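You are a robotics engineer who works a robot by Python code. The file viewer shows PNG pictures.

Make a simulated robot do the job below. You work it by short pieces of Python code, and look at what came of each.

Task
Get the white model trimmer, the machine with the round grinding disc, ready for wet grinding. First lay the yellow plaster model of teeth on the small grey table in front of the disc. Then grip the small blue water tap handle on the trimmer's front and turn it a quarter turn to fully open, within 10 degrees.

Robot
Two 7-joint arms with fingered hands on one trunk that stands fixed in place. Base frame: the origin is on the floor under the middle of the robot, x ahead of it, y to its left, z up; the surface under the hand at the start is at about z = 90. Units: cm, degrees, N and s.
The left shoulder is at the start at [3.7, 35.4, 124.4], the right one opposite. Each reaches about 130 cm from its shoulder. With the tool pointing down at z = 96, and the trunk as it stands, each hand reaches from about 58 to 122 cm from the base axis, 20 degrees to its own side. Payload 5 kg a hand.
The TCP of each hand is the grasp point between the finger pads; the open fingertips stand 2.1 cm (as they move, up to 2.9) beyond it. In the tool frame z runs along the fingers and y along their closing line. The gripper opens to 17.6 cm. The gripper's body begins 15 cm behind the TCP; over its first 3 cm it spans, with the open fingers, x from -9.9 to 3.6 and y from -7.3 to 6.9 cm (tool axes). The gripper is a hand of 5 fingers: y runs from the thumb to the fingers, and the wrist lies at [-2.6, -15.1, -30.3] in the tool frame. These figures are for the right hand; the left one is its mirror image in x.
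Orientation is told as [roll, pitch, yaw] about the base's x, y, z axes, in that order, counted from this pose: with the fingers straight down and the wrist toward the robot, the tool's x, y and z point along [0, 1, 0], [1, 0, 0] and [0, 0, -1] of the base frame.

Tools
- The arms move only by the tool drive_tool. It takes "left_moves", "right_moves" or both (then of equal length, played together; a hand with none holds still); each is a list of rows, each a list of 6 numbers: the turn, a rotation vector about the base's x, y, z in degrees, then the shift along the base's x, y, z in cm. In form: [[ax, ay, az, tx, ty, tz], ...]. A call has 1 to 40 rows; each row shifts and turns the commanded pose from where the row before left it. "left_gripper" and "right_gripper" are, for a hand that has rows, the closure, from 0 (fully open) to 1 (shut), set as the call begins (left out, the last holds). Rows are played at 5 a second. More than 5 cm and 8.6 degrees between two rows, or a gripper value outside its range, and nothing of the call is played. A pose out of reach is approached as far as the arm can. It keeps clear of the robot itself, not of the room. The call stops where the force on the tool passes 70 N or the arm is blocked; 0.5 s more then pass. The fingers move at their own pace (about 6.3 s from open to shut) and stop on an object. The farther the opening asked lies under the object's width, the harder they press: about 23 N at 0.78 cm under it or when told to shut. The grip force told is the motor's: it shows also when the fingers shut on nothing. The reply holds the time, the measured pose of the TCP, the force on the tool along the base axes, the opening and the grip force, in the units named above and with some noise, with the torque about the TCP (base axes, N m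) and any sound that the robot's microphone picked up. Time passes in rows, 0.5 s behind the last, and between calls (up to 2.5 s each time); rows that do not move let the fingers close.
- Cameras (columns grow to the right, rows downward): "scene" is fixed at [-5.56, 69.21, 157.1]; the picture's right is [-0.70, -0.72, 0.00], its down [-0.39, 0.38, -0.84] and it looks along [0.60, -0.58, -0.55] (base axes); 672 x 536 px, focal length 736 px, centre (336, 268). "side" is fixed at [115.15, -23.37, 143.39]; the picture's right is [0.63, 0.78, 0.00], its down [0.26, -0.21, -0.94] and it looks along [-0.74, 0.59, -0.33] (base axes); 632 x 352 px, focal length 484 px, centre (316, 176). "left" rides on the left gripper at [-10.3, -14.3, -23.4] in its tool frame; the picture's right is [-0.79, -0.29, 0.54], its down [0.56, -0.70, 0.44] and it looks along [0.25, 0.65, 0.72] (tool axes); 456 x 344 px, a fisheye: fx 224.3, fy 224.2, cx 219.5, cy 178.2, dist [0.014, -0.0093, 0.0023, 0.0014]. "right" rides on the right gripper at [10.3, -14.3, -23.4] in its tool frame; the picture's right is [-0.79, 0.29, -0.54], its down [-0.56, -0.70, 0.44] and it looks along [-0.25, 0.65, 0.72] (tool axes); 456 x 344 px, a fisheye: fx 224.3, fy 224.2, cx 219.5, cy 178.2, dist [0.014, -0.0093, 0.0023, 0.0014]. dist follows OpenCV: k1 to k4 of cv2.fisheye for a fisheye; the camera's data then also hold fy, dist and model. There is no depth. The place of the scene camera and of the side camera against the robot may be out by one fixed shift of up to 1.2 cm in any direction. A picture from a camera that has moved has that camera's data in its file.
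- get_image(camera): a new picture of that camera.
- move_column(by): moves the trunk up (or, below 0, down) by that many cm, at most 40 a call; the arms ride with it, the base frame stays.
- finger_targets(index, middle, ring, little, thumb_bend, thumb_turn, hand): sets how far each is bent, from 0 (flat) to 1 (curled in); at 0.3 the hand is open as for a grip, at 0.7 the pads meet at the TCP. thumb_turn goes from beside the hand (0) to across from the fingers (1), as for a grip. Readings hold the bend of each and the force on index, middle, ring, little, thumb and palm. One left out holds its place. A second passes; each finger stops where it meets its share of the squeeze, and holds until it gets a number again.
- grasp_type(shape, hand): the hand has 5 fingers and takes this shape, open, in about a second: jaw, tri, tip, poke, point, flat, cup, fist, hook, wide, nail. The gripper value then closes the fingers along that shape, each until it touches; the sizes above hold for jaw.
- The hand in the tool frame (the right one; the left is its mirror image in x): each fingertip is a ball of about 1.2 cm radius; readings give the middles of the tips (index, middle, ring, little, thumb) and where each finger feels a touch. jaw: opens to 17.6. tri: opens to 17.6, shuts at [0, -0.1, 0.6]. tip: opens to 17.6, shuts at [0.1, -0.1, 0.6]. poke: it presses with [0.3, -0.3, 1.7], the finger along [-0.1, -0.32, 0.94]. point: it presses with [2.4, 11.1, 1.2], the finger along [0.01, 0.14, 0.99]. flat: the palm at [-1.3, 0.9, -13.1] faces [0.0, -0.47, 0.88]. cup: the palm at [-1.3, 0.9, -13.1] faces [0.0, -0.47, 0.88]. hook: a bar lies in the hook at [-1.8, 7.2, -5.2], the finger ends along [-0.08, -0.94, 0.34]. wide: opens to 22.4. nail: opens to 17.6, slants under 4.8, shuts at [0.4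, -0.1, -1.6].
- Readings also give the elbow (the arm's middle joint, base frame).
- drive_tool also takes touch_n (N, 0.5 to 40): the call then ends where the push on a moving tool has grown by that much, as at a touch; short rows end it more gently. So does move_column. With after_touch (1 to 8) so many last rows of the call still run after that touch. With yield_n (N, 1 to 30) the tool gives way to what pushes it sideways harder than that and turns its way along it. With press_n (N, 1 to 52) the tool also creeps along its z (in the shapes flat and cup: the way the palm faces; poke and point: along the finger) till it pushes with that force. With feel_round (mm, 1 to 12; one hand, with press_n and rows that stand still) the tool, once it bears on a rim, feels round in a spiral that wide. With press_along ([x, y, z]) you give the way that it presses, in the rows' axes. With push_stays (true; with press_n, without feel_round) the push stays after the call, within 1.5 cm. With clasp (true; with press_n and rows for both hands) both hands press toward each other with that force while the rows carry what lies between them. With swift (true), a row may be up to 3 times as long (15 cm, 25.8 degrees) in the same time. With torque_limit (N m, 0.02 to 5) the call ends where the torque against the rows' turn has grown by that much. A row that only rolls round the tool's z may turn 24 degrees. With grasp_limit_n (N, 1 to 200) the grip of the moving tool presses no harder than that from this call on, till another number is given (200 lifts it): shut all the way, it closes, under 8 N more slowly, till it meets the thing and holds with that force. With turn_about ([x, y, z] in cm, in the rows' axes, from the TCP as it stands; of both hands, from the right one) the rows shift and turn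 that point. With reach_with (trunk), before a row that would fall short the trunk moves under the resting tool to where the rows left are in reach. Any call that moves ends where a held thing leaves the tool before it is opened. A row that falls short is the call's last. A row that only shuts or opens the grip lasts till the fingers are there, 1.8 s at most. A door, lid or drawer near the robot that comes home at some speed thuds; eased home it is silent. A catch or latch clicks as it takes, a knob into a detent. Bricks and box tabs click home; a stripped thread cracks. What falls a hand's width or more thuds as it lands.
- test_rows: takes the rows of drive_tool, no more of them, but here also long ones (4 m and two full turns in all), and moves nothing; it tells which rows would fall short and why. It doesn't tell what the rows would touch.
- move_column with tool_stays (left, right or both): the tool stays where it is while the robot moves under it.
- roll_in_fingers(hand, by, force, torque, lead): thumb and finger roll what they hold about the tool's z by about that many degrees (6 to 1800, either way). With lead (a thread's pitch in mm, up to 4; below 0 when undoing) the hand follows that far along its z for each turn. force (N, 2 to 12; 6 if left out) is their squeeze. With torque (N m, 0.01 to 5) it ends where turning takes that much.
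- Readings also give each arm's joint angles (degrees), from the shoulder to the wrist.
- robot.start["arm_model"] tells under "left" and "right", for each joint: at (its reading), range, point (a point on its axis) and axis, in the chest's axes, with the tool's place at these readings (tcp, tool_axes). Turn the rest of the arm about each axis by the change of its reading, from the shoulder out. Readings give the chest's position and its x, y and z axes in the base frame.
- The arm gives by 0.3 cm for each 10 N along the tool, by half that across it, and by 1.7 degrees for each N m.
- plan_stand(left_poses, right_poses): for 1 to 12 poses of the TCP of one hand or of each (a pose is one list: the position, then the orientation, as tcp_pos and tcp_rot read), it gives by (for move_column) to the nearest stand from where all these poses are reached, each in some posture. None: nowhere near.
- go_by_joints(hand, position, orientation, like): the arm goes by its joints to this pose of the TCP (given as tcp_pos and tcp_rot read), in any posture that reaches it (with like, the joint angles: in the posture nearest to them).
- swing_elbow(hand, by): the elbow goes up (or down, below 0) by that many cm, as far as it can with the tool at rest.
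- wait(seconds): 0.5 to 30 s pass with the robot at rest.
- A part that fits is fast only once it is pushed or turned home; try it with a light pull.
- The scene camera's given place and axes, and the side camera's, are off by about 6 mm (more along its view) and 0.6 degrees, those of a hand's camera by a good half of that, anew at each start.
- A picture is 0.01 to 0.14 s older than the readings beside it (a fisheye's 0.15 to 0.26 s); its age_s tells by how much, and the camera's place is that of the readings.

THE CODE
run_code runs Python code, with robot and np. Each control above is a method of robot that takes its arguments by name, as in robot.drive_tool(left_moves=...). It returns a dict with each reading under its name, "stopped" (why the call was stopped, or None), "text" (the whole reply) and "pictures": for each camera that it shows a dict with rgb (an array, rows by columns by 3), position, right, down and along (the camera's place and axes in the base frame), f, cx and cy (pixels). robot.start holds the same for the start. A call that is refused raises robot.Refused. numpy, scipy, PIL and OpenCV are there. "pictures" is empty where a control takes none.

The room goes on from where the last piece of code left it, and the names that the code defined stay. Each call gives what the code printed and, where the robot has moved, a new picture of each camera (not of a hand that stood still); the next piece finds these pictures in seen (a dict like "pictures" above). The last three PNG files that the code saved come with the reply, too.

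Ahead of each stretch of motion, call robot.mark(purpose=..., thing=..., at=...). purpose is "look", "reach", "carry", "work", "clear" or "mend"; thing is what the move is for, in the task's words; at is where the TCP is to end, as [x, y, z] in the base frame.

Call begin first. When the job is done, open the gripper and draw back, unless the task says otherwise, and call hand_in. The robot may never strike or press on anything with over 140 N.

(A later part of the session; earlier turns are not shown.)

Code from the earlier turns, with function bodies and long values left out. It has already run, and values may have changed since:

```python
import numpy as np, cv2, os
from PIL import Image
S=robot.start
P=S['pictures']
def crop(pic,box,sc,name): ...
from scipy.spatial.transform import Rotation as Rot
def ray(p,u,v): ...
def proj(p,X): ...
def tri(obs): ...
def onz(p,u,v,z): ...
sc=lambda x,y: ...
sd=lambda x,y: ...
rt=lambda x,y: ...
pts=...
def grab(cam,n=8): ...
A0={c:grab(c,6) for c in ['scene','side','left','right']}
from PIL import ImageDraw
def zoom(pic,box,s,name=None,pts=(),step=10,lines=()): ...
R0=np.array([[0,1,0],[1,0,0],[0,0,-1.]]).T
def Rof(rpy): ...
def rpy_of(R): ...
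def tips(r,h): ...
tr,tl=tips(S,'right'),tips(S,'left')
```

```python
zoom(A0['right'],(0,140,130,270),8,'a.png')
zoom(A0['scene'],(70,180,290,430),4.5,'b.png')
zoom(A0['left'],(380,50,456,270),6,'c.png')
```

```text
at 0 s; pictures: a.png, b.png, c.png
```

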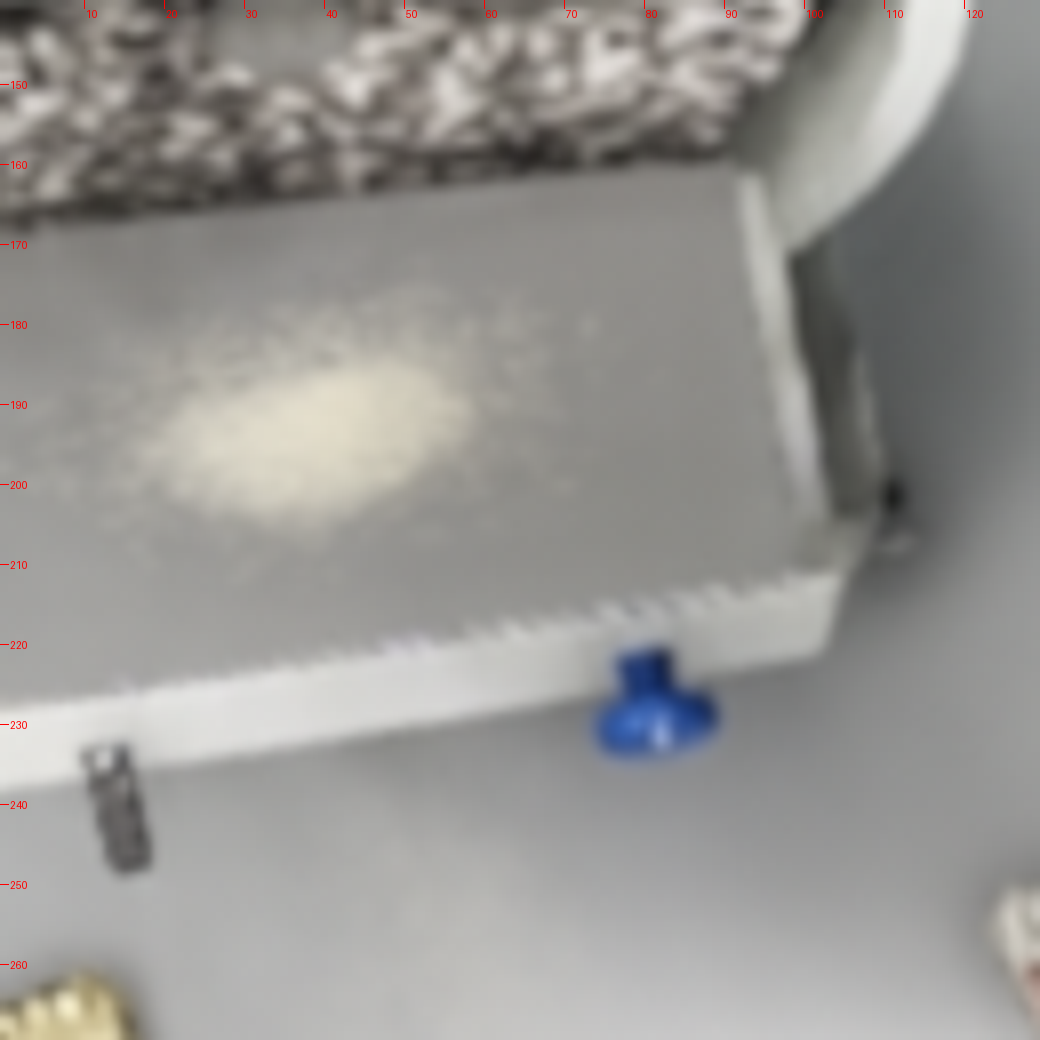

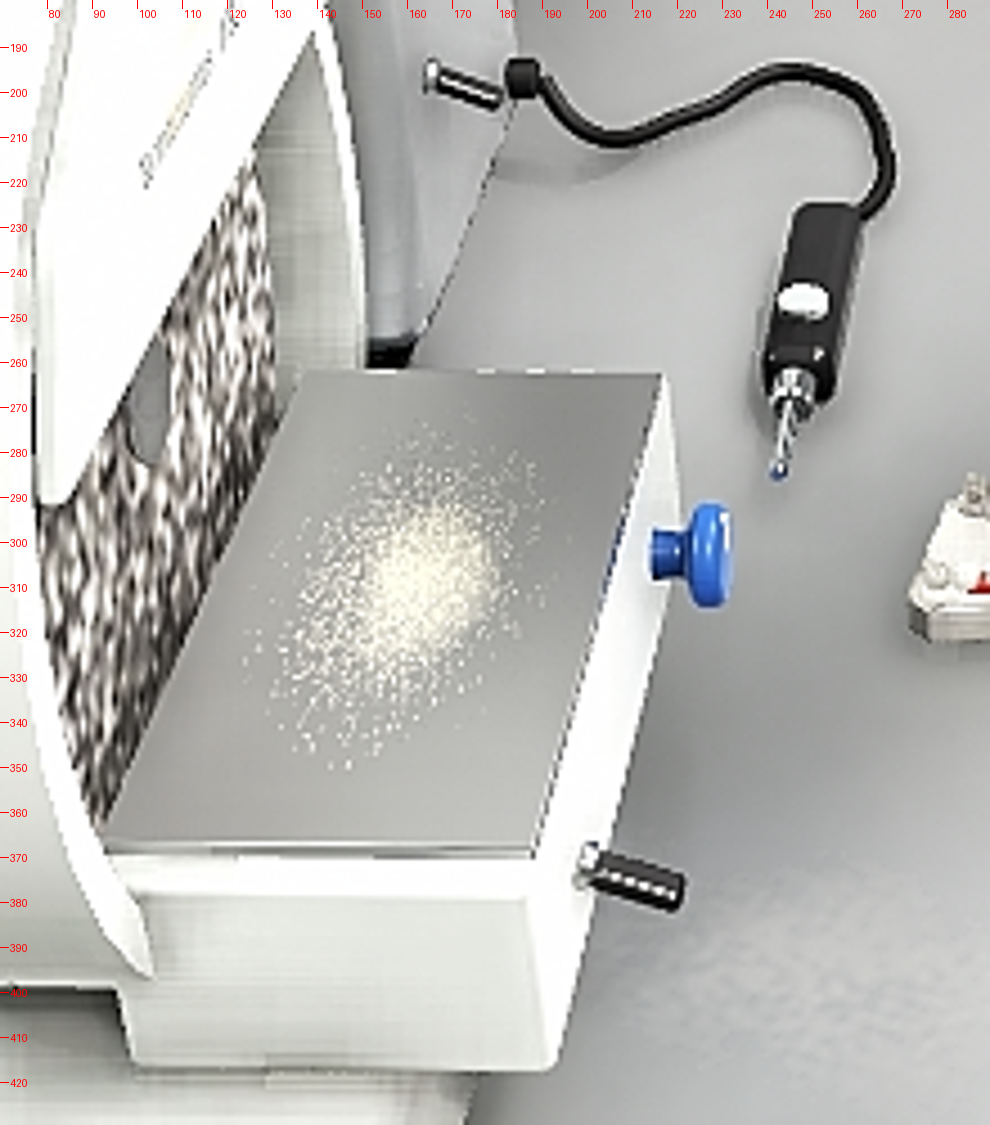

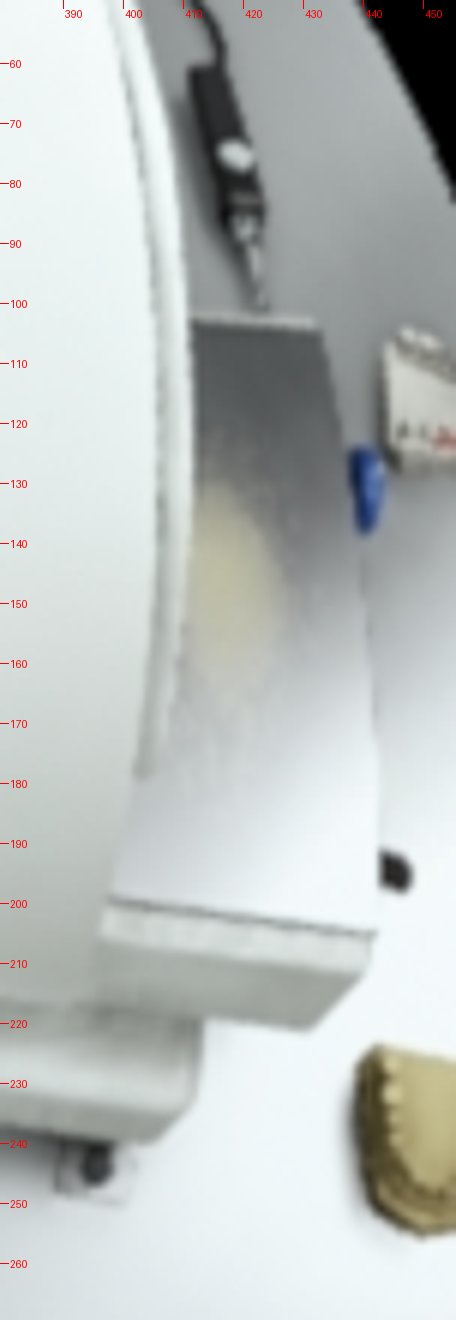

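```python
from scipy.optimize import least_squares
for c in A0: A0[c]['cam']=c
OBS={
'tfn':[(A0['scene'],188.3,367.2),(A0['side'],342.7,219.7),(A0['left'],442.3,204.7)],
'tff':[(A0['scene'],217,262.5),(A0['side'],334.6,277.5),(A0['right'],99,212),(A0['left'],432.5,104.3)],
'tbn':[(A0['scene'],92.5,365.8),(A0['side'],398.2,222.7)],
'tbf':[(A0['scene'],137,261.7),(A0['right'],91.5,161)],
'knob':[(A0['scene'],227.2,302.7),(A0['side'],325.2,284.9),(A0['right'],81.5,229.5),(A0['left'],440,131)],
'lever':[(A0['scene'],220.3,378),(A0['side'],326.7,250.6),(A0['right'],15.7,247.5),(A0['left'],446.5,195.3)],
'button':[(A0['scene'],248,246),(A0['right'],180.5,215),(A0['left'],418.7,75.2)],
'bolt':[(A0['scene'],138.3,481.5),(A0['left'],395.5,243.7)],
'socket':[(A0['scene'],185.5,196.7),(A0['right'],212,164.5)],
'hose1':[(A0['side'],426,188),(A0['right'],110,94)],
'hose2':[(A0['left'],223.5,50.5),(A0['right'],121,5.5)],
'molL':[(A0['scene'],236,441.5),(A0['side'],318.5,268.5),(A0['right'],8,265),(A0['left'],444.5,227)],
'molR':[(A0['scene'],280,443.7),(A0['side'],293,267)],
'incis':[(A0['scene'],252.5,467),(A0['side'],309.5,257)],
}
KNOWN=[(A0['scene'],u,v,X,2.) for (u,v),X in zip([(235.5,103.5),(251.5,100),(266,90),(281,64.5),(340.5,141)],tr)]
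KNOWN+=[(A0['side'],u,v,X,2.) for (u,v),X in zip([(291.5,238),(271.5,239.5),(243,214),(314,228.5),(452.5,126),(536,147)],[tr[0],tr[1],tr[2],tr[4],tl[4],tl[0]])]
cams=['scene','side','left','right']
def corr(p,c):
    q=dict(p); B=np.array([p['right'],p['down'],p['along']]).T
    B2=B@Rot.from_rotvec(np.radians(c[3:])).as_matrix()
    q['position']=p['position']+B@c[:3]; q['right'],q['down'],q['along']=B2.T
    return q
def bundle(verbose=True):
    global CAL,PT
    names=list(OBS)
    x0=np.concatenate([np.zeros(24)]+[tri(OBS[n])[0] for n in names])
    def res(x):
        C={c:x[6*i:6*i+6] for i,c in enumerate(cams)}; r=[]
        for c in cams:
            sp,sr=(1.0,.5) if c in('scene','side') else (.25,.3)
            r+=list(C[c][:3]/sp)+list(C[c][3:]/sr)
        for j,n in enumerate(names):
            for p,u,v in OBS[n]: r+=list((proj(corr(p,C[p['cam']]),x[24+3*j:27+3*j])-[u,v])/.7)
        for p,u,v,X,s in KNOWN: r+=list((proj(corr(p,C[p['cam']]),X)-[u,v])/s)
        return np.array(r)
    s=least_squares(res,x0,loss='soft_l1',f_scale=2); x=s.x
    CAL={c:x[6*i:6*i+6] for i,c in enumerate(cams)}; PT={n:x[24+3*j:27+3*j] for j,n in enumerate(names)}
    sd_=np.sqrt(np.diag(np.linalg.inv(s.jac.T@s.jac)))
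    if verbose:
        print(CAL)
        for j,n in enumerate(names): print(n,PT[n],sd_[24+3*j:27+3*j],np.array([np.linalg.norm(proj(fix(p),PT[n])-[u,v]) for p,u,v in OBS[n]]))
        print(np.array([proj(fix(p),X)-[u,v] for p,u,v,X,s in KNOWN]).T)
def fix(p,cam=None): return corr(p,CAL[cam or p['cam']])
bundle()
print([proj(fix(A0['right']),X) for X in tr],[proj(fix(A0['left']),X) for X in tl])
```

```text
{'scene': array([ 0.56, -0.86, -1.56, -0.01,  0.1 ,  0.15]), 'side': array([ 2.8 , -0.82,  1.77,  0.23, -0.9 ,  0.26]), 'left': array([-0.13,  0.15,  0.1 , -0.19, -0.38,  0.21]), 'right': array([ 0.08, -0.27,  0.04,  0.07,  0.09,  0.15])}
tfn [ 49.71  37.41 104.58] [0.21 0.19 0.24] [0.41 0.84 0.16]
tff [ 65.07  22.19 104.5 ] [0.2  0.19 0.2 ] [1.46 2.07 0.65 0.25]
tbn [ 57.53  44.84 104.5 ] [0.25 0.22 0.24] [0.39 0.76]
tbf [ 72.79  29.62 104.46] [0.28 0.2  0.29] [0.37 0.59]
knob [ 61.13  23.7  100.65] [0.2  0.19 0.22] [0.55 1.01 0.43 0.81]
lever [50.59 32.83 99.61] [0.2  0.19 0.25] [0.21 0.31 0.13 0.38]
button [79.7   5.76 93.75] [0.42 0.34 0.43] [0.13 0.13 0.21]
bolt [50.7  45.35 91.5 ] [0.27 0.24 0.44] [0.08 0.17]
socket [100.28   4.01  94.77] [0.85 0.5  0.66] [0.05 0.09]
hose1 [ 75.36  30.32 120.24] [0.22 0.21 0.17] [0. 0.]
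hose2 [102.64  51.24 120.78] [0.65 0.3  0.34] [0.28 0.29]
molL [46.25 34.38 93.27] [0.22 0.21 0.3 ] [0.35 0.77 0.14 0.29]
molR [42.36 30.8  93.19] [0.26 0.23 0.32] [0.52 1.08]
incis [41.59 35.61 93.56] [0.26 0.23 0.33] [0.36 0.75]
[[   1.96    1.97    2.27    1.26    1.08    8.89    6.62   11.7  -105.23
     0.12    1.26]
 [   1.39   -0.3     0.32    0.51   -0.62   -6.23    0.4    27.96  -44.61
    -0.33   -0.55]]
[array([225.67, 172.07]), array([240.27, 182.32]), array([256.23, 190.07]), array([281.83, 191.88]), array([187.02, 300.58])] [array([214.18, 168.78]), array([200.29, 179.65]), array([183.87, 186.99]), array([159.2, 189.4]), array([254.74, 296.27])]
at 0 s; pictures: none, as the robot has not moved
```

```python
KNOWN=KNOWN[:5]+[(A0['side'],u,v,X,2.) for (u,v),X in zip([(314,228.5),(291.5,238),(271.5,239.5),(243,214),(452.5,126),(536,147)],[tr[0],tr[1],tr[2],tr[3],tl[4],tl[0]])]
bundle()
O=(PT['tfn']+PT['tff'])/2; U=(PT['tff']-PT['tfn']+PT['tbf']-PT['tbn']); U[2]=0; U/=np.linalg.norm(U); Z=np.array([0,0,1.]); Aa=np.cross(Z,U); O[2]=0
W=lambda u,a,z:O+u*U+a*Aa+z*Z
L=lambda X:np.array([(X-O)@U,(X-O)@Aa,X[2]])
print(O,U,Aa,np.degrees(np.arctan2(U[1],U[0])))
for n in PT: print(n,L(PT[n]))
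s=fix(A0['scene'])
for nm,(u,v,z) in dict(backL=(240,442.5,92.1),backR=(276,444.5,92.1),apex=(251,483,92.1),apexlow=(254,491,90.7),cL=(228,452,91.5),cR=(289,456,91.5),fL=(235,478,92.1),fR=(271.5,479,92.1),edge=(334,400,90.5),edge2=(340,100,90.5),plate=(123.5,492.5,90.5)).items(): print(nm,L(onz(s,u,v,z)))
d=fix(A0['side']); r_=fix(A0['right']); l_=fix(A0['left'])
print('plate corner',tri([(s,149.5,492.5),(l_,400.5,250)]),tri([(s,123.5,492),(l_,388.5,248.5)]))
print('guard corner',L(tri([(s,140,184),(r_,110,131.5)])[0]))
for z in (90,90.5,91): print(z,L(onz(d,306,280,z)),L(onz(r_,60,307,z)),L(onz(r_,150,284,z)),L(onz(d,245,329,z)))
for z in (91.5,92,92.5): print(z,L(onz(d,306,274.6,z)),L(onz(s,258,443.3,z)))
```

```text
{'scene': array([ 0.31, -0.69, -1.63,  0.09,  0.48, -0.34]), 'side': array([ 0.33, -0.79,  0.71,  0.06,  0.23, -0.27]), 'left': array([ 0.07,  0.14,  0.14, -0.19, -0.13,  0.2 ]), 'right': array([ 0.23,  0.09,  0.19, -0.1 ,  0.3 ,  0.08])}
tfn [ 49.58  37.02 104.24] [0.2  0.19 0.23] [0.17 0.43 0.13]
tff [ 64.96  21.6  104.15] [0.19 0.16 0.18] [0.43 0.3  0.74 0.44]
tbn [ 57.31  44.56 104.16] [0.24 0.22 0.23] [0.51 1.07]
tbf [ 72.85  29.14 103.95] [0.28 0.19 0.27] [0.47 0.77]
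knob [ 61.03  23.12 100.27] [0.19 0.17 0.2 ] [0.38 0.23 0.48 0.69]
lever [50.48 32.35 99.21] [0.2  0.18 0.24] [0.15 0.32 0.23 0.24]
button [79.66  5.1  93.4 ] [0.41 0.34 0.42] [0.07 0.11 0.24]
bolt [50.55 44.89 90.99] [0.27 0.23 0.42] [0.02 0.04]
socket [100.51   3.22  94.21] [0.85 0.51 0.65] [0.02 0.04]
hose1 [ 74.96  29.6  120.21] [0.2  0.19 0.16] [0.49 0.56]
hose2 [102.93  50.88 120.32] [0.64 0.29 0.33] [0.07 0.07]
molL [46.13 33.89 92.82] [0.22 0.2  0.28] [0.26 0.2  0.17 0.4 ]
molR [42.29 30.23 92.72] [0.25 0.22 0.3 ] [0.29 0.53]
incis [41.51 35.11 93.09] [0.26 0.22 0.31] [0.01 0.02]
[[ 0.16  0.2   0.56 -0.23 -0.83 -1.23  0.11 -2.01  1.49  0.29  0.73]
 [ 0.71 -0.8  -0.01  0.35 -0.45  0.45 -1.27 -0.96  2.95  0.14  0.51]]
[57.27 29.31  0.  ] [ 0.71 -0.71  0.  ] [ 0.71  0.71 -0.  ] -44.92051602908973
tfn [-10.89   0.03 104.24]
tff [ 10.89  -0.03 104.15]
tbn [-10.74  10.82 104.16]
tbf [ 11.15  10.88 103.95]
knob [  7.04  -1.74 100.27]
lever [-6.95 -2.65 99.21]
button [32.95 -1.34 93.4 ]
bolt [-15.75   6.28  90.99]
socket [49.04 12.06 94.21]
hose1 [ 12.32  12.7  120.21]
hose2 [ 17.1   47.51 120.32]
molL [-11.12  -4.63  92.82]
molR [-11.25  -9.93  92.72]
incis [-15.25  -7.03  93.09]
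backL [-10.56  -4.98  92.1 ]
backR [-10.81  -9.36  92.1 ]
apex [-16.73  -6.95  92.1 ]
apexlow [-16.69  -7.22  90.7 ]
cL [-11.55  -3.61  91.5 ]
cR [-12.06 -10.99  91.5 ]
fL [-16.04  -5.04  92.1 ]
fR [-16.12  -9.24  92.1 ]
edge [ -1.27 -16.29  90.5 ]
edge2 [111.17 -16.77  90.5 ]
plate [-16.97   7.77  90.5 ]
plate corner (array([48.74, 44.6 , 90.41]), array([0.02, 0.02])) (array([50.69, 46.76, 90.63]), array([0.04, 0.04]))
guard corner [ 12.99   9.52 114.95]
90 [-10.93  -7.26  90.  ] [ -2.15 -15.2   90.  ] [ 20.14 -15.71  90.  ] [  6.6 -16.   90. ]
90.5 [-10.11  -7.16  90.5 ] [ -2.09 -15.17  90.5 ] [ 19.99 -15.68  90.5 ] [  7.25 -15.82  90.5 ]
91 [-9.29 -7.06 91.  ] [ -2.03 -15.15  91.  ] [ 19.85 -15.65  91.  ] [  7.91 -15.63  91.  ]
91.5 [-10.58  -7.22  91.5 ] [-10.09  -7.09  91.5 ]
92 [-9.74 -7.11 92.  ] [-10.56  -7.16  92.  ]
92.5 [-8.9  -7.01 92.5 ] [-11.03  -7.22  92.5 ]
at 0 s; pictures: none, as the robot has not moved
```

```python
rv=lambda ax,deg:Rot.from_rotvec(np.radians(deg)*np.array(ax)/np.linalg.norm(ax)).as_matrix()
def rows_between(poses):
    rows=[]
    for (p0,Ra),(p1,Rb) in zip(poses[:-1],poses[1:]):
        rows.append([*np.degrees(Rot.from_matrix(Rb@Ra.T).as_rotvec()),*(p1-p0)])
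    return [[float(x) for x in r] for r in rows]
cur=(np.array(S['right_tcp_pos']),Rof(S['right_tcp_rot']))
Rg=rv(U,5)@Rof([0,0,-50])
print('tool z in L',Rg[:,2]@U,Rg[:,2]@Aa, rpy_of(Rg))
Rp=rv(U,5)@Rof([0,0,-50])
base=[cur,(W(-13.4,-7.5,104),Rg),(W(-13.4,-6.9,93),Rg),(W(-13.4,-7.5,110),Rg),(W(0,5,110),Rp),(W(0,5,107),Rp),(W(0,2,114),Rp)]
print(robot.test_rows(right_moves=rows_between(base))['text'])
K=PT['knob']
def Rknob(phi,tilt,phi_t):
    # phi: direction of tool y seen from front (0=right,90=up); tilt about the closing line
    y=np.cos(np.radians(phi))*U+np.sin(np.radians(phi))*Z; z=Aa; x=np.cross(y,z)
    return np.array([x,y,z]).T@rv([0,1,0],tilt)@rv([1,0,0],phi_t)
for ph0,tilt in [(180,0),(180,20),(200,0),(225,-15),(270,-30),(315,-45)]:
    R1=Rknob(ph0,tilt,0)
    seq=base+[(W(5,-8,112),Rp),(K-6*R1[:,2],R1),(K,R1)]+[(K,Rknob(ph0+d,tilt,0)) for d in (30,60,95)]
    print(ph0,tilt,'wrist',[L(K+Rknob(ph0+d,tilt,0)@[-2.6,-15.1,-30.3]) for d in (0,90)],'\n',robot.test_rows(right_moves=rows_between(seq))['text'])
```

```text
tool z in L 1.0071253113071266e-18 0.08715574274765818 [  4.98   0.44 -49.98]
right hand would fall short: row 1, 2, 3, 4, 5, 6 (row 1: the arm would meet the robot's body; short by 12.2 cm and 16.0 degrees; no clear posture reaches the last pose from here; it does with the tool turned by [15.0, -1.0, 1.0] degrees about the base axes; with reach_with the robot looks for a place from which the rows are in reach)
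right fingertips at the last pose, as now bent (base frame): [[65.8, 23.8, 113.6], [63.5, 21.8, 113.2], [61.3, 19.9, 113.7], [58.9, 18.2, 116.6], [52.0, 38.4, 113.8]]
180 0 wrist [array([ 22.14, -32.04, 102.87]), array([  4.44, -32.04, 115.37])] 
 right hand would fall short: row 1, 2, 3, 4, 5, 6, 7 (row 1: the arm would meet the robot's body; short by 12.2 cm and 16.0 degrees; another posture of the arm reaches the last pose; with reach_with the robot looks for a place from which the rows are in reach)
right fingertips at the last pose, as now bent (base frame): [[62.6, 22.1, 90.5], [60.6, 24.3, 90.2], [58.0, 25.8, 89.9], [53.9, 25.4, 90.0], [60.5, 24.0, 110.4]]
180 20 wrist [array([ 22.14, -29.32, 113.07]), array([ -5.77, -29.32, 115.37])] 
 right hand would fall short: row 1, 2, 3, 4, 5, 6, 7 (row 1: the arm would meet the robot's body; short by 12.2 cm and 16.0 degrees; another posture of the arm reaches the last pose; with reach_with the robot looks for a place from which the rows are in reach)
right fingertips at the last pose, as now bent (base frame): [[62.4, 21.7, 90.5], [61.2, 24.5, 90.3], [59.4, 26.8, 89.9], [55.3, 27.8, 89.9], [60.6, 23.9, 110.5]]
200 0 wrist [array([ 20.34, -32.04, 107.87]), array([ -0.57, -32.04, 113.57])] 
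 right hand would fall short: row 1, 2, 3, 4, 5, 6, 7 (row 1: the arm would meet the robot's body; short by 12.2 cm and 16.0 degrees; another posture of the arm reaches the last pose; with reach_with the robot looks for a place from which the rows are in reach)
right fingertips at the last pose, as now bent (base frame): [[64.9, 19.8, 91.8], [63.1, 21.8, 90.5], [60.7, 23.1, 89.2], [56.7, 22.6, 88.3], [58.1, 26.4, 109.5]]
225 -15 wrist [array([ 21.48, -31.68, 107.17]), array([  0.13, -31.68, 114.71])] 
 right hand would fall short: row 1, 2, 3, 4, 5, 6, 7 (row 1: the arm would meet the robot's body; short by 12.2 cm and 16.0 degrees; another posture of the arm reaches the last pose; with reach_with the robot looks for a place from which the rows are in reach)
right fingertips at the last pose, as now bent (base frame): [[67.3, 17.8, 94.6], [65.4, 18.7, 92.4], [63.3, 18.8, 90.3], [59.6, 17.1, 89.2], [55.6, 28.9, 106.8]]
270 -30 wrist [array([ 19.93, -29.28, 115.37]), array([ -8.06, -29.28, 113.17])] 
 right hand would fall short: row 1, 2, 3, 4, 5, 6, 7 (row 1: the arm would meet the robot's body; short by 12.2 cm and 16.0 degrees; another posture of the arm reaches the last pose; with reach_with the robot looks for a place from which the rows are in reach)
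right fingertips at the last pose, as now bent (base frame): [[68.6, 16.8, 101.9], [67.7, 15.6, 99.3], [66.5, 14.0, 97.1], [63.4, 11.2, 96.4], [54.0, 30.4, 99.3]]
315 -45 wrist [array([ 10.21, -25.  , 124.79]), array([-17.49, -25.  , 103.44])] 
 right hand would fall short: row 1, 2, 3, 4, 5, 6, 7, 12 (row 1: the arm would meet the robot's body; short by 12.2 cm and 16.0 degrees; another posture of the arm reaches the last pose; with reach_with the robot looks for a place from which the rows are in reach)
right fingertips at the last pose, as now bent (base frame): [[66.0, 19.6, 108.3], [65.7, 16.9, 106.9], [64.8, 14.2, 105.9], [61.5, 11.6, 105.9], [56.6, 27.7, 92.4]]
at 0 s; pictures: scene, side
```

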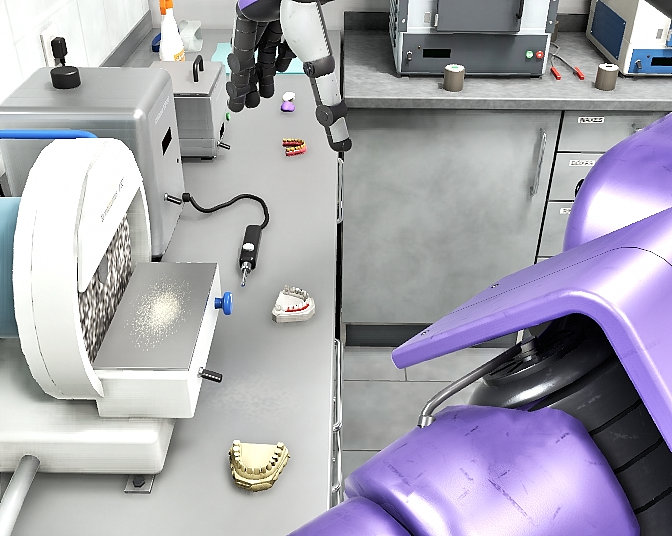

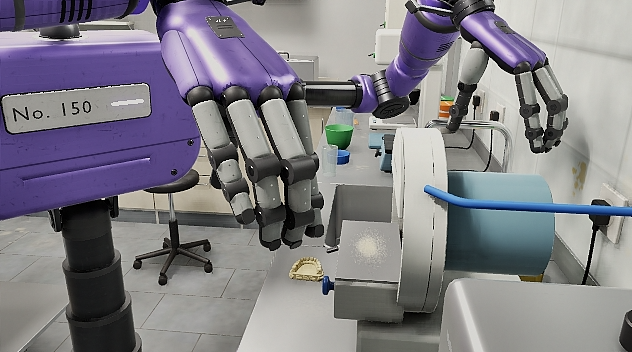

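```python
pl=lambda p,R:[float(x) for x in (*p,*rpy_of(R))]
print('chest corner',tri([(s,395,362),(d,192,172)]))
def ps(poses,hand='right'):
    try:
        r=robot.plan_stand(**{hand+'_poses':[pl(*q) for q in poses]}); return r
    except robot.Refused as e: return {'text':'REF '+str(e)}
r=ps(base[1:]); print({k:v for k,v in r.items() if k!='pictures'})
for yaw in (-50,-35,-20,0,20,45,70,100,132):
    R=Rof([0,0,yaw])
    print(yaw,'pick:',ps([(W(-13.4,-7,93),R),(W(-13.4,-7,108),R)])['text'][:110],'| place:',ps([(W(0,5,107),R),(W(0,5,112),R)])['text'][:110])
```

```text
chest corner (array([ 28.45,  20.28, 110.57]), array([4.6, 4.6]))
{'stopped': None, 'text': 'by: None', 'by': None}
-50 pick: by: None | place: by: None
-35 pick: by: None | place: by: None
-20 pick: by: None | place: by: None
0 pick: by: None | place: by: 10.0
20 pick: by: 0.0 | place: by: 0.0
45 pick: by: 0.0 | place: by: 0.0
70 pick: by: 0.0 | place: by: 0.0
100 pick: by: 0.0 | place: by: 0.0
132 pick: by: 0.0 | place: by: None
at 0 s; pictures: scene, side
```

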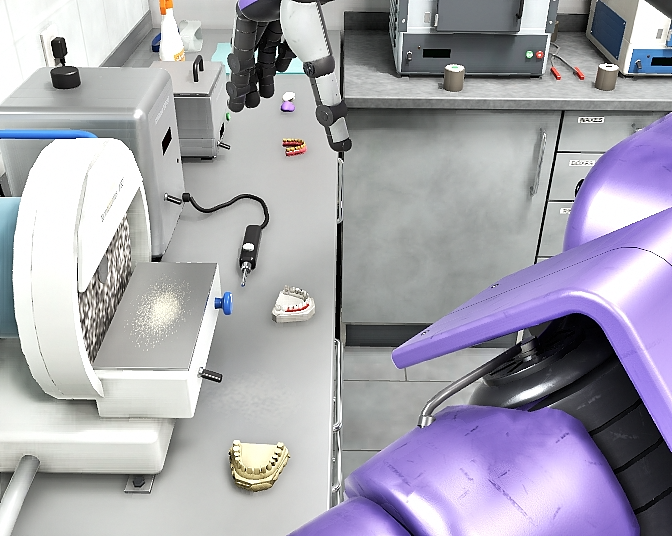

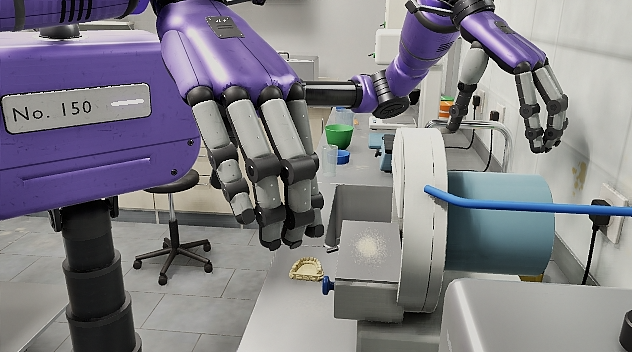

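```python
for tilt in (25,35,45):
    Rg=rv(Z,-3)@Rknob(180,90-tilt,0); Rp=Rknob(180,90-tilt,0)
    seq=[cur,(W(-13.4,-8,104),Rg),(W(-13.4,-7.9,92.5),Rg),(W(-13.4,-8,110),Rg),(W(0,4,110),Rp),(W(0,4,106.5),Rp),(W(0,2,112),Rp)]
    R1=Rknob(180,20,0)
    seq+=[(W(5,-8,110),Rp),(K-6*R1[:,2],R1),(K,R1)]+[(K,Rknob(180+d,20,0)) for d in (30,60,95)]
    r=robot.test_rows(right_moves=rows_between(seq))
    print(tilt,rpy_of(Rg),r['text']); 
print([k for k in r])
```

```text
25 [-25.     0.   132.08] right hand would fall short: row 1, 2, 3, 4, 5, 6, 7, 8, 9, 10, 11, 12 (row 1: joint 7 at its end (1 is at the shoulder); short by 8.0 cm and 27.0 degrees; another posture of the arm reaches the last pose; with reach_with the robot looks for a place from which the rows are in reach)
right fingertips at the last pose, as now bent (base frame): [[62.4, 21.7, 90.5], [61.2, 24.4, 90.3], [59.4, 26.7, 89.9], [55.3, 27.8, 89.9], [60.6, 23.8, 110.5]]
35 [-35.     0.   132.08] right hand would fall short: row 8, 9, 10, 11, 12 (row 8: joint 5, 7 at its end (1 is at the shoulder); short by 1.5 cm and 7.0 degrees; another posture of the arm reaches the last pose; with reach_with the robot looks for a place from which the rows are in reach)
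right fingertips at the last pose, as now bent (base frame): [[62.4, 21.7, 90.5], [61.2, 24.4, 90.3], [59.4, 26.7, 89.9], [55.3, 27.8, 89.9], [60.6, 23.8, 110.5]]
45 [-45.    -0.   132.08] right hand would fall short: row 8, 9, 10, 11, 12 (row 8: joint 5, 7 at its end (1 is at the shoulder); short by 1.9 cm and 7.0 degrees; another posture of the arm reaches the last pose; with reach_with the robot looks for a place from which the rows are in reach)
right fingertips at the last pose, as now bent (base frame): [[62.4, 21.7, 90.5], [61.2, 24.4, 90.3], [59.4, 26.7, 89.9], [55.3, 27.8, 89.9], [60.6, 23.8, 110.5]]
['stopped', 'text', 'right hand would fall short', 'right fingertips at the last pose, as now bent (base frame)', 'pictures']
at 0 s; pictures: scene, side
```

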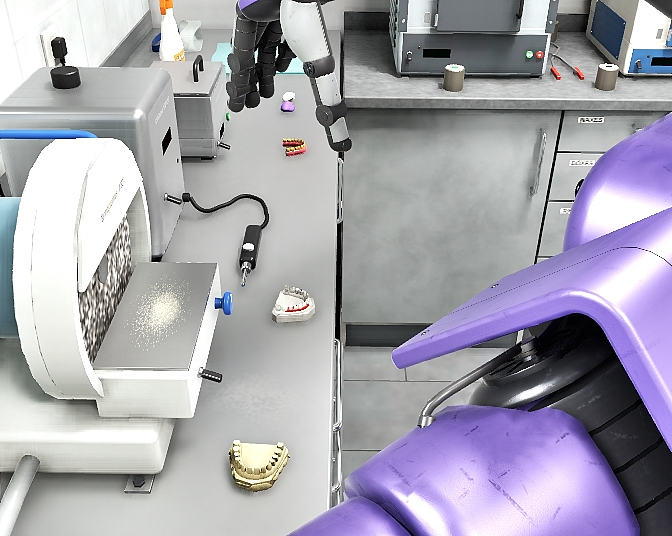

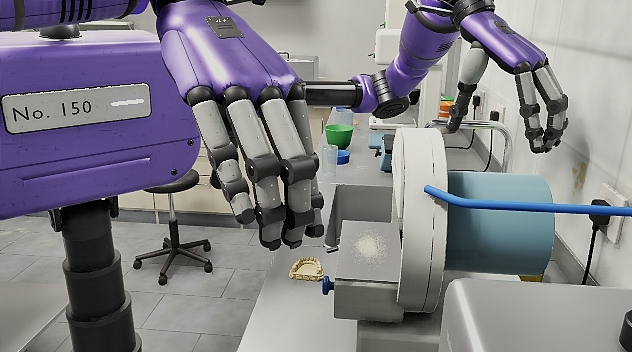

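```python
AM=S['arm_model']['right']; q0=np.array(AM['at']); lim=np.array(AM['range']); JP=np.array(AM['point']); JA=np.array(AM['axis'])
CP=np.array(S['chest position']); CA=np.array(S['chest axes']).T
def fk(q,dz=0):
    R=np.eye(3); t=np.zeros(3); pts=[]
    for i in range(7):
        pts.append(R@JP[i]+t)
        Ri=rv(JA[i],q[i]-q0[i]); t=t+R@(JP[i]-Ri@JP[i]); R=R@Ri
    c=CP+[0,0,dz]
    return c+CA@(R@np.array(AM['tcp'])+t), CA@R@np.array(AM['tool_axes']).T, c+np.array(pts)@CA.T
p,R,pts=fk(q0); print(p,rpy_of(R),pts)
def ik(p,R,qi,dz=0,ez=None,w=1e-3):
    def f(q):
        a,b,c=fk(q,dz)
        return np.concatenate([a-p,np.degrees(Rot.from_matrix(b@R.T).as_rotvec())*.5,w*(q-qi),[0 if ez is None else .05*(c[3][2]-ez)]])
    s_=least_squares(f,np.clip(qi,lim[:,0]+1,lim[:,1]-1),bounds=(lim[:,0],lim[:,1]))
    return s_.x,np.linalg.norm(s_.fun[:6])
tilt=35
Rg=rv(Z,-3)@Rknob(180,90-tilt,0); Rp=Rknob(180,90-tilt,0)
seq=[(W(-13.4,-8,104),Rg),(W(-13.4,-7.9,92.5),Rg),(W(-13.4,-8,110),Rg),(W(0,4,106.5),Rp),(K,Rknob(180,20,0))]+[(K,Rknob(180+d,20,0)) for d in (30,60,95)]
for nm,qi in (('same',q0),('flip',np.array([100,10,-78,100,30,-40,20.]))):
  for ez in (140,125):
    q=qi
    print(nm,ez)
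    for p,R in seq:
        q,e=ik(p,R,q,ez=ez); c=fk(q)[2]; print(q.round(0),round(e,2),'elbow',L(c[3]).round(0),'wrist',L(c[5]).round(0))
```

```text
[ 64.06   7.27 122.06] [-0.04 -0.82 -0.02] [[  3.67 -26.91 124.38]
 [  3.67 -35.49 124.38]
 [ 17.47 -38.07 129.58]
 [ 49.99 -40.56 142.65]
 [ 51.83 -26.02 146.66]
 [ 48.55   4.66 152.1 ]
 [ 51.92   4.66 147.75]]
same 140
[ 139.   -8. -118.  111. -164.   -2. -116.] 0.07 elbow [ 26. -51. 158.] wrist [  1. -24. 130.]
[ 118.   -7. -115.  111. -124.   12. -172.] 0.03 elbow [ 34. -45. 143.] wrist [  1. -24. 119.]
[ 145.   -6. -116.  110. -164.   -8. -112.] 0.07 elbow [ 24. -55. 162.] wrist [  1. -24. 136.]
[ 133.   -7. -126.   90. -164.  -25. -125.] 0.04 elbow [ 30. -50. 154.] wrist [ 15. -11. 133.]
[ 107.   19. -111.  114. -164.    8. -172.] 3.9 elbow [ 51. -59. 134.] wrist [ 21. -27. 118.]
[ 128.    3. -124.  118. -164.   21. -172.] 2.26 elbow [ 38. -53. 150.] wrist [ 12. -28. 121.]
[ 146.  -19. -132.  119. -161.   30. -172.] 0.06 elbow [ 16. -49. 159.] wrist [  3. -29. 120.]
[ 159.  -23. -135.  125. -164.   28. -172.] 12.13 elbow [  8. -53. 164.] wrist [  4. -33. 122.]
same 125
[ 139.   -8. -118.  111. -164.   -2. -116.] 0.13 elbow [ 26. -51. 158.] wrist [  1. -24. 130.]
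[ 118.   -6. -115.  111. -124.   13. -172.] 0.17 elbow [ 34. -45. 143.] wrist [  1. -24. 119.]
[ 145.   -6. -116.  110. -164.   -8. -112.] 0.12 elbow [ 25. -55. 161.] wrist [  1. -24. 136.]
[ 133.   -7. -126.   89. -164.  -25. -125.] 0.09 elbow [ 30. -50. 154.] wrist [ 15. -11. 133.]
[ 106.   19. -111.  114. -164.    8. -172.] 3.9 elbow [ 51. -59. 134.] wrist [ 21. -27. 118.]
[ 128.    3. -124.  118. -164.   21. -172.] 2.26 elbow [ 38. -53. 150.] wrist [ 12. -28. 121.]
[ 146.  -19. -132.  119. -161.   30. -172.] 0.1 elbow [ 16. -49. 159.] wrist [  4. -29. 120.]
[ 159.  -23. -135.  125. -164.   28. -172.] 12.13 elbow [  8. -53. 164.] wrist [  4. -33. 122.]
flip 140
[113.   1. -98. 111.  86. -30. -24.] 0.0 elbow [ 39. -48. 140.] wrist [  1. -24. 130.]
[ 114.   -5. -112.  111.   64.  -17.   -3.] 0.0 elbow [ 36. -45. 140.] wrist [  1. -24. 119.]
[112.   2. -90. 110.  91. -37. -28.] 0.0 elbow [ 40. -49. 140.] wrist [  1. -24. 136.]
[ 113.    3. -102.   90.  130.  -33.  -76.] 0.0 elbow [ 40. -49. 140.] wrist [ 15. -11. 133.]
[ 115.   14. -127.  116.  121.   22.  -97.] 0.0 elbow [ 47. -57. 140.] wrist [ 22. -29. 113.]
[ 132.   -1. -132.  119.  164.   23. -140.] 0.08 elbow [ 34. -52. 153.] wrist [ 14. -29. 119.]
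[ 154.  -23. -140.  119.  164.   24. -133.] 3.0 elbow [ 10. -51. 162.] wrist [  8. -29. 121.]
[ 158.  -23. -142.  121.  164.   20. -158.] 13.06 elbow [  9. -53. 164.] wrist [ 10. -30. 123.]
flip 125
[ 94.   1. -83. 111.  77. -49. -28.] 0.0 elbow [ 41. -46. 125.] wrist [  1. -24. 130.]
[ 95.   0. -98. 111.  68. -36. -22.] 0.0 elbow [ 41. -46. 125.] wrist [  1. -24. 119.]
[ 94.  -1. -75. 110.  80. -57. -30.] 0.0 elbow [ 40. -46. 125.] wrist [  1. -24. 136.]
[ 94.   3. -80.  90. 101. -52. -63.] 0.0 elbow [ 42. -48. 125.] wrist [ 15. -11. 133.]
[  95.   23. -105.  116.    8.   -9.    1.] 0.0 elbow [ 53. -62. 124.] wrist [ 22. -29. 113.]
[ 95.  17. -98. 119.  43. -38. -50.] 0.0 elbow [ 50. -57. 125.] wrist [ 14. -29. 119.]
[ 95.   6. -97. 119.  40. -66. -65.] 0.0 elbow [ 45. -50. 125.] wrist [  3. -29. 120.]
[  96.   -7. -104.  116.   32.  -91.  -79.] 0.0 elbow [ 36. -42. 125.] wrist [ -7. -29. 114.]
at 0 s; pictures: none, as the robot has not moved
```

```python
def sbox(X,lo,hi):
    c=(np.array(lo)+hi)/2;h=(np.array(hi)-lo)/2;q=np.abs(X-c)-h
    return np.linalg.norm(np.maximum(q,0),axis=1)+np.minimum(q.max(1),0)
def scyl(X,cu,cz,r,a0,a1):
    q=np.stack([np.hypot(X[:,0]-cu,X[:,2]-cz)-r,np.abs(X[:,1]-(a0+a1)/2)-(a1-a0)/2],1)
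    return np.linalg.norm(np.maximum(q,0),axis=1)+np.minimum(q.max(1),0)
def sdf(Xw):
    X=np.stack([(Xw-O)@U,(Xw-O)@Aa,Xw[:,2]],1)
    hs=scyl(X,0,111.5,15.7,9.3,18); rec=np.maximum(scyl(X,0,111.5,13.3,0,11.2),X[:,2]-114.8)
    return dict(bench=sbox(X,[-200,-16.3,0],[200,50,90.2]),table=sbox(X,[-11.7,0,96],[11.7,11,104.1]),housing=np.maximum(hs,-rec),
      lever=sbox(X,[-7.5,-3,98.7],[-6.5,0,101.2]),white=sbox(X,[14,-13,90],[23,-5,93.5]),grey=sbox(X,[35,12,90],[62,42,121]),knob=scyl(X,7.04,100.27,1.5,-2.3,0))
def seg(a,b,r0,r1=None,n=4):
    r1=r0 if r1 is None else r1
    return [[*(np.array(a)*(1-t)+np.array(b)*t),r0*(1-t)+r1*t] for t in np.linspace(0,1,n)]
def hand_spheres(ft):
    sp=[]; mcp=[(2.3,5.4,-11),(-1.2,5.5,-11),(-4.7,5.3,-11.5),(-8.2,4.8,-12.5)]
    for m,t in zip(mcp,ft[:4]):
        m=np.array(m);t=np.array(t);dv=t-m;D=np.linalg.norm(dv);e=dv/D;nrm=np.array([0,e[2],-e[1]])
        h=np.sqrt(max(7.2**2-(D/2)**2,4)); pip=m+dv*.52+nrm*h; dip=m+dv*.83+nrm*h*.6
        sp+=seg(m,pip,1.8,1.7)+seg(pip,dip,1.6,1.5,3)+seg(dip,t,1.4,1.2,3)
    t=np.array(ft[4]); cm=np.array([0.5,-5.5,-17]); tm=cm+(t-cm)*.55+[0,-1.5,0]
    sp+=seg(cm,tm,3,1.9)+seg(tm,t,1.9,1.2,5)
    for x in (0.5,-3,-6.8): sp+=seg((x,4,-12.5),(x*.6-1,-5,-19),2.8,3.6)
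    sp+=seg((-2.6,-7,-20),(-2.6,-15.1,-30.3),5.5,6.5)+seg((3,-13,-25),(10.3,-14.3,-23.4),2.5,3)
    return np.array(sp)
def clear(p,R,ft):
    sp=hand_spheres(ft); X=p+sp[:,:3]@R.T
    return {k:round(float((v-sp[:,3]).min()),1) for k,v in sdf(X).items()}
sp=hand_spheres(S['right_fingertips']); X=cur[0]+sp[:,:3]@cur[1].T
zoom(fix(A0['side']),(130,0,470,340),3,'a.png',pts=X,step=50,lines=[[W(15.7*np.cos(t),a,111.5+15.7*np.sin(t)) for t in np.linspace(0,6.28,40)] for a in (9.3,18)])
zoom(fix(A0['scene']),(0,0,380,430),2.5,'b.png',pts=X,step=50,lines=[[W(15.7*np.cos(t),a,111.5+15.7*np.sin(t)) for t in np.linspace(0,6.28,40)] for a in (9.3,18)])
qg,_=ik(W(-13.4,-9,104),Rg,np.array([94,1,-83,111,77,-49,-28.]),ez=130)
for t in np.linspace(0,1,11):
    q=q0*(1-t)+qg*t; p,R,c=fk(q); print(round(t,1),q.round(0),L(p).round(0),rpy_of(R).round(0),clear(p,R,S['right_fingertips']))
```

```text
0.0 [ 115.   10.  -78.  102. -105.  102.  -91.] [ 20. -11. 122.] [-0. -1. -0.] {'bench': 30.1, 'table': 21.9, 'housing': 16.5, 'lever': 30.9, 'white': 27.1, 'grey': 14.9, 'knob': 24.7}
0.1 [113.   9. -79. 103. -87.  87. -85.] [  6. -13. 118.] [14. 19.  8.] {'bench': 21.9, 'table': 10.0, 'housing': 11.0, 'lever': 20.0, 'white': 18.6, 'grey': 22.8, 'knob': 11.8}
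0.2 [112.   8. -80. 104. -68.  73. -78.] [ -8. -18. 119.] [31. 39. 16.] {'bench': 19.2, 'table': 11.5, 'housing': 15.3, 'lever': 12.4, 'white': 19.6, 'grey': 35.2, 'knob': 14.1}
0.3 [110.   7. -81. 105. -50.  58. -72.] [-19. -21. 125.] [58. 59. 32.] {'bench': 22.1, 'table': 17.0, 'housing': 20.0, 'lever': 18.2, 'white': 27.6, 'grey': 43.5, 'knob': 22.5}
0.4 [109.   7. -82. 106. -32.  44. -65.] [-25. -20. 134.] [120.  72.  81.] {'bench': 28.0, 'table': 24.2, 'housing': 23.9, 'lever': 26.6, 'white': 39.7, 'grey': 43.0, 'knob': 33.7}
0.5 [107.   6. -83. 107. -13.  29. -58.] [-27. -16. 141.] [-170.   63.  137.] {'bench': 35.6, 'table': 29.8, 'housing': 20.6, 'lever': 32.2, 'white': 42.2, 'grey': 41.7, 'knob': 37.0}
0.6 [106.   5. -84. 108.   5.  15. -52.] [-25.  -9. 143.] [-137.   44.  152.] {'bench': 39.2, 'table': 29.3, 'housing': 17.0, 'lever': 32.8, 'white': 40.0, 'grey': 37.7, 'knob': 31.2}
0.7 [105.   4. -85. 109.  24.   0. -45.] [-22.  -2. 139.] [-113.   25.  153.] {'bench': 34.4, 'table': 23.2, 'housing': 17.9, 'lever': 26.5, 'white': 32.7, 'grey': 36.9, 'knob': 24.7}
0.8 [103.   3. -86. 110.  42. -14. -38.] [-18.   2. 129.] [-89.  10. 149.] {'bench': 28.0, 'table': 21.1, 'housing': 5.5, 'lever': 23.2, 'white': 27.2, 'grey': 40.3, 'knob': 21.7}
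0.9 [102.   3. -87. 112.  60. -29. -32.] [-15.  -0. 116.] [-63.   1. 141.] {'bench': 23.0, 'table': 10.6, 'housing': 6.9, 'lever': 13.6, 'white': 26.4, 'grey': 40.5, 'knob': 17.2}
1.0 [100.   2. -88. 113.  79. -43. -25.] [-13.  -9. 104.] [-35.   0. 132.] {'bench': 11.4, 'table': 8.1, 'housing': 14.1, 'lever': 6.3, 'white': 18.9, 'grey': 42.6, 'knob': 10.5}
at 0 s; pictures: a.png, b.png
```

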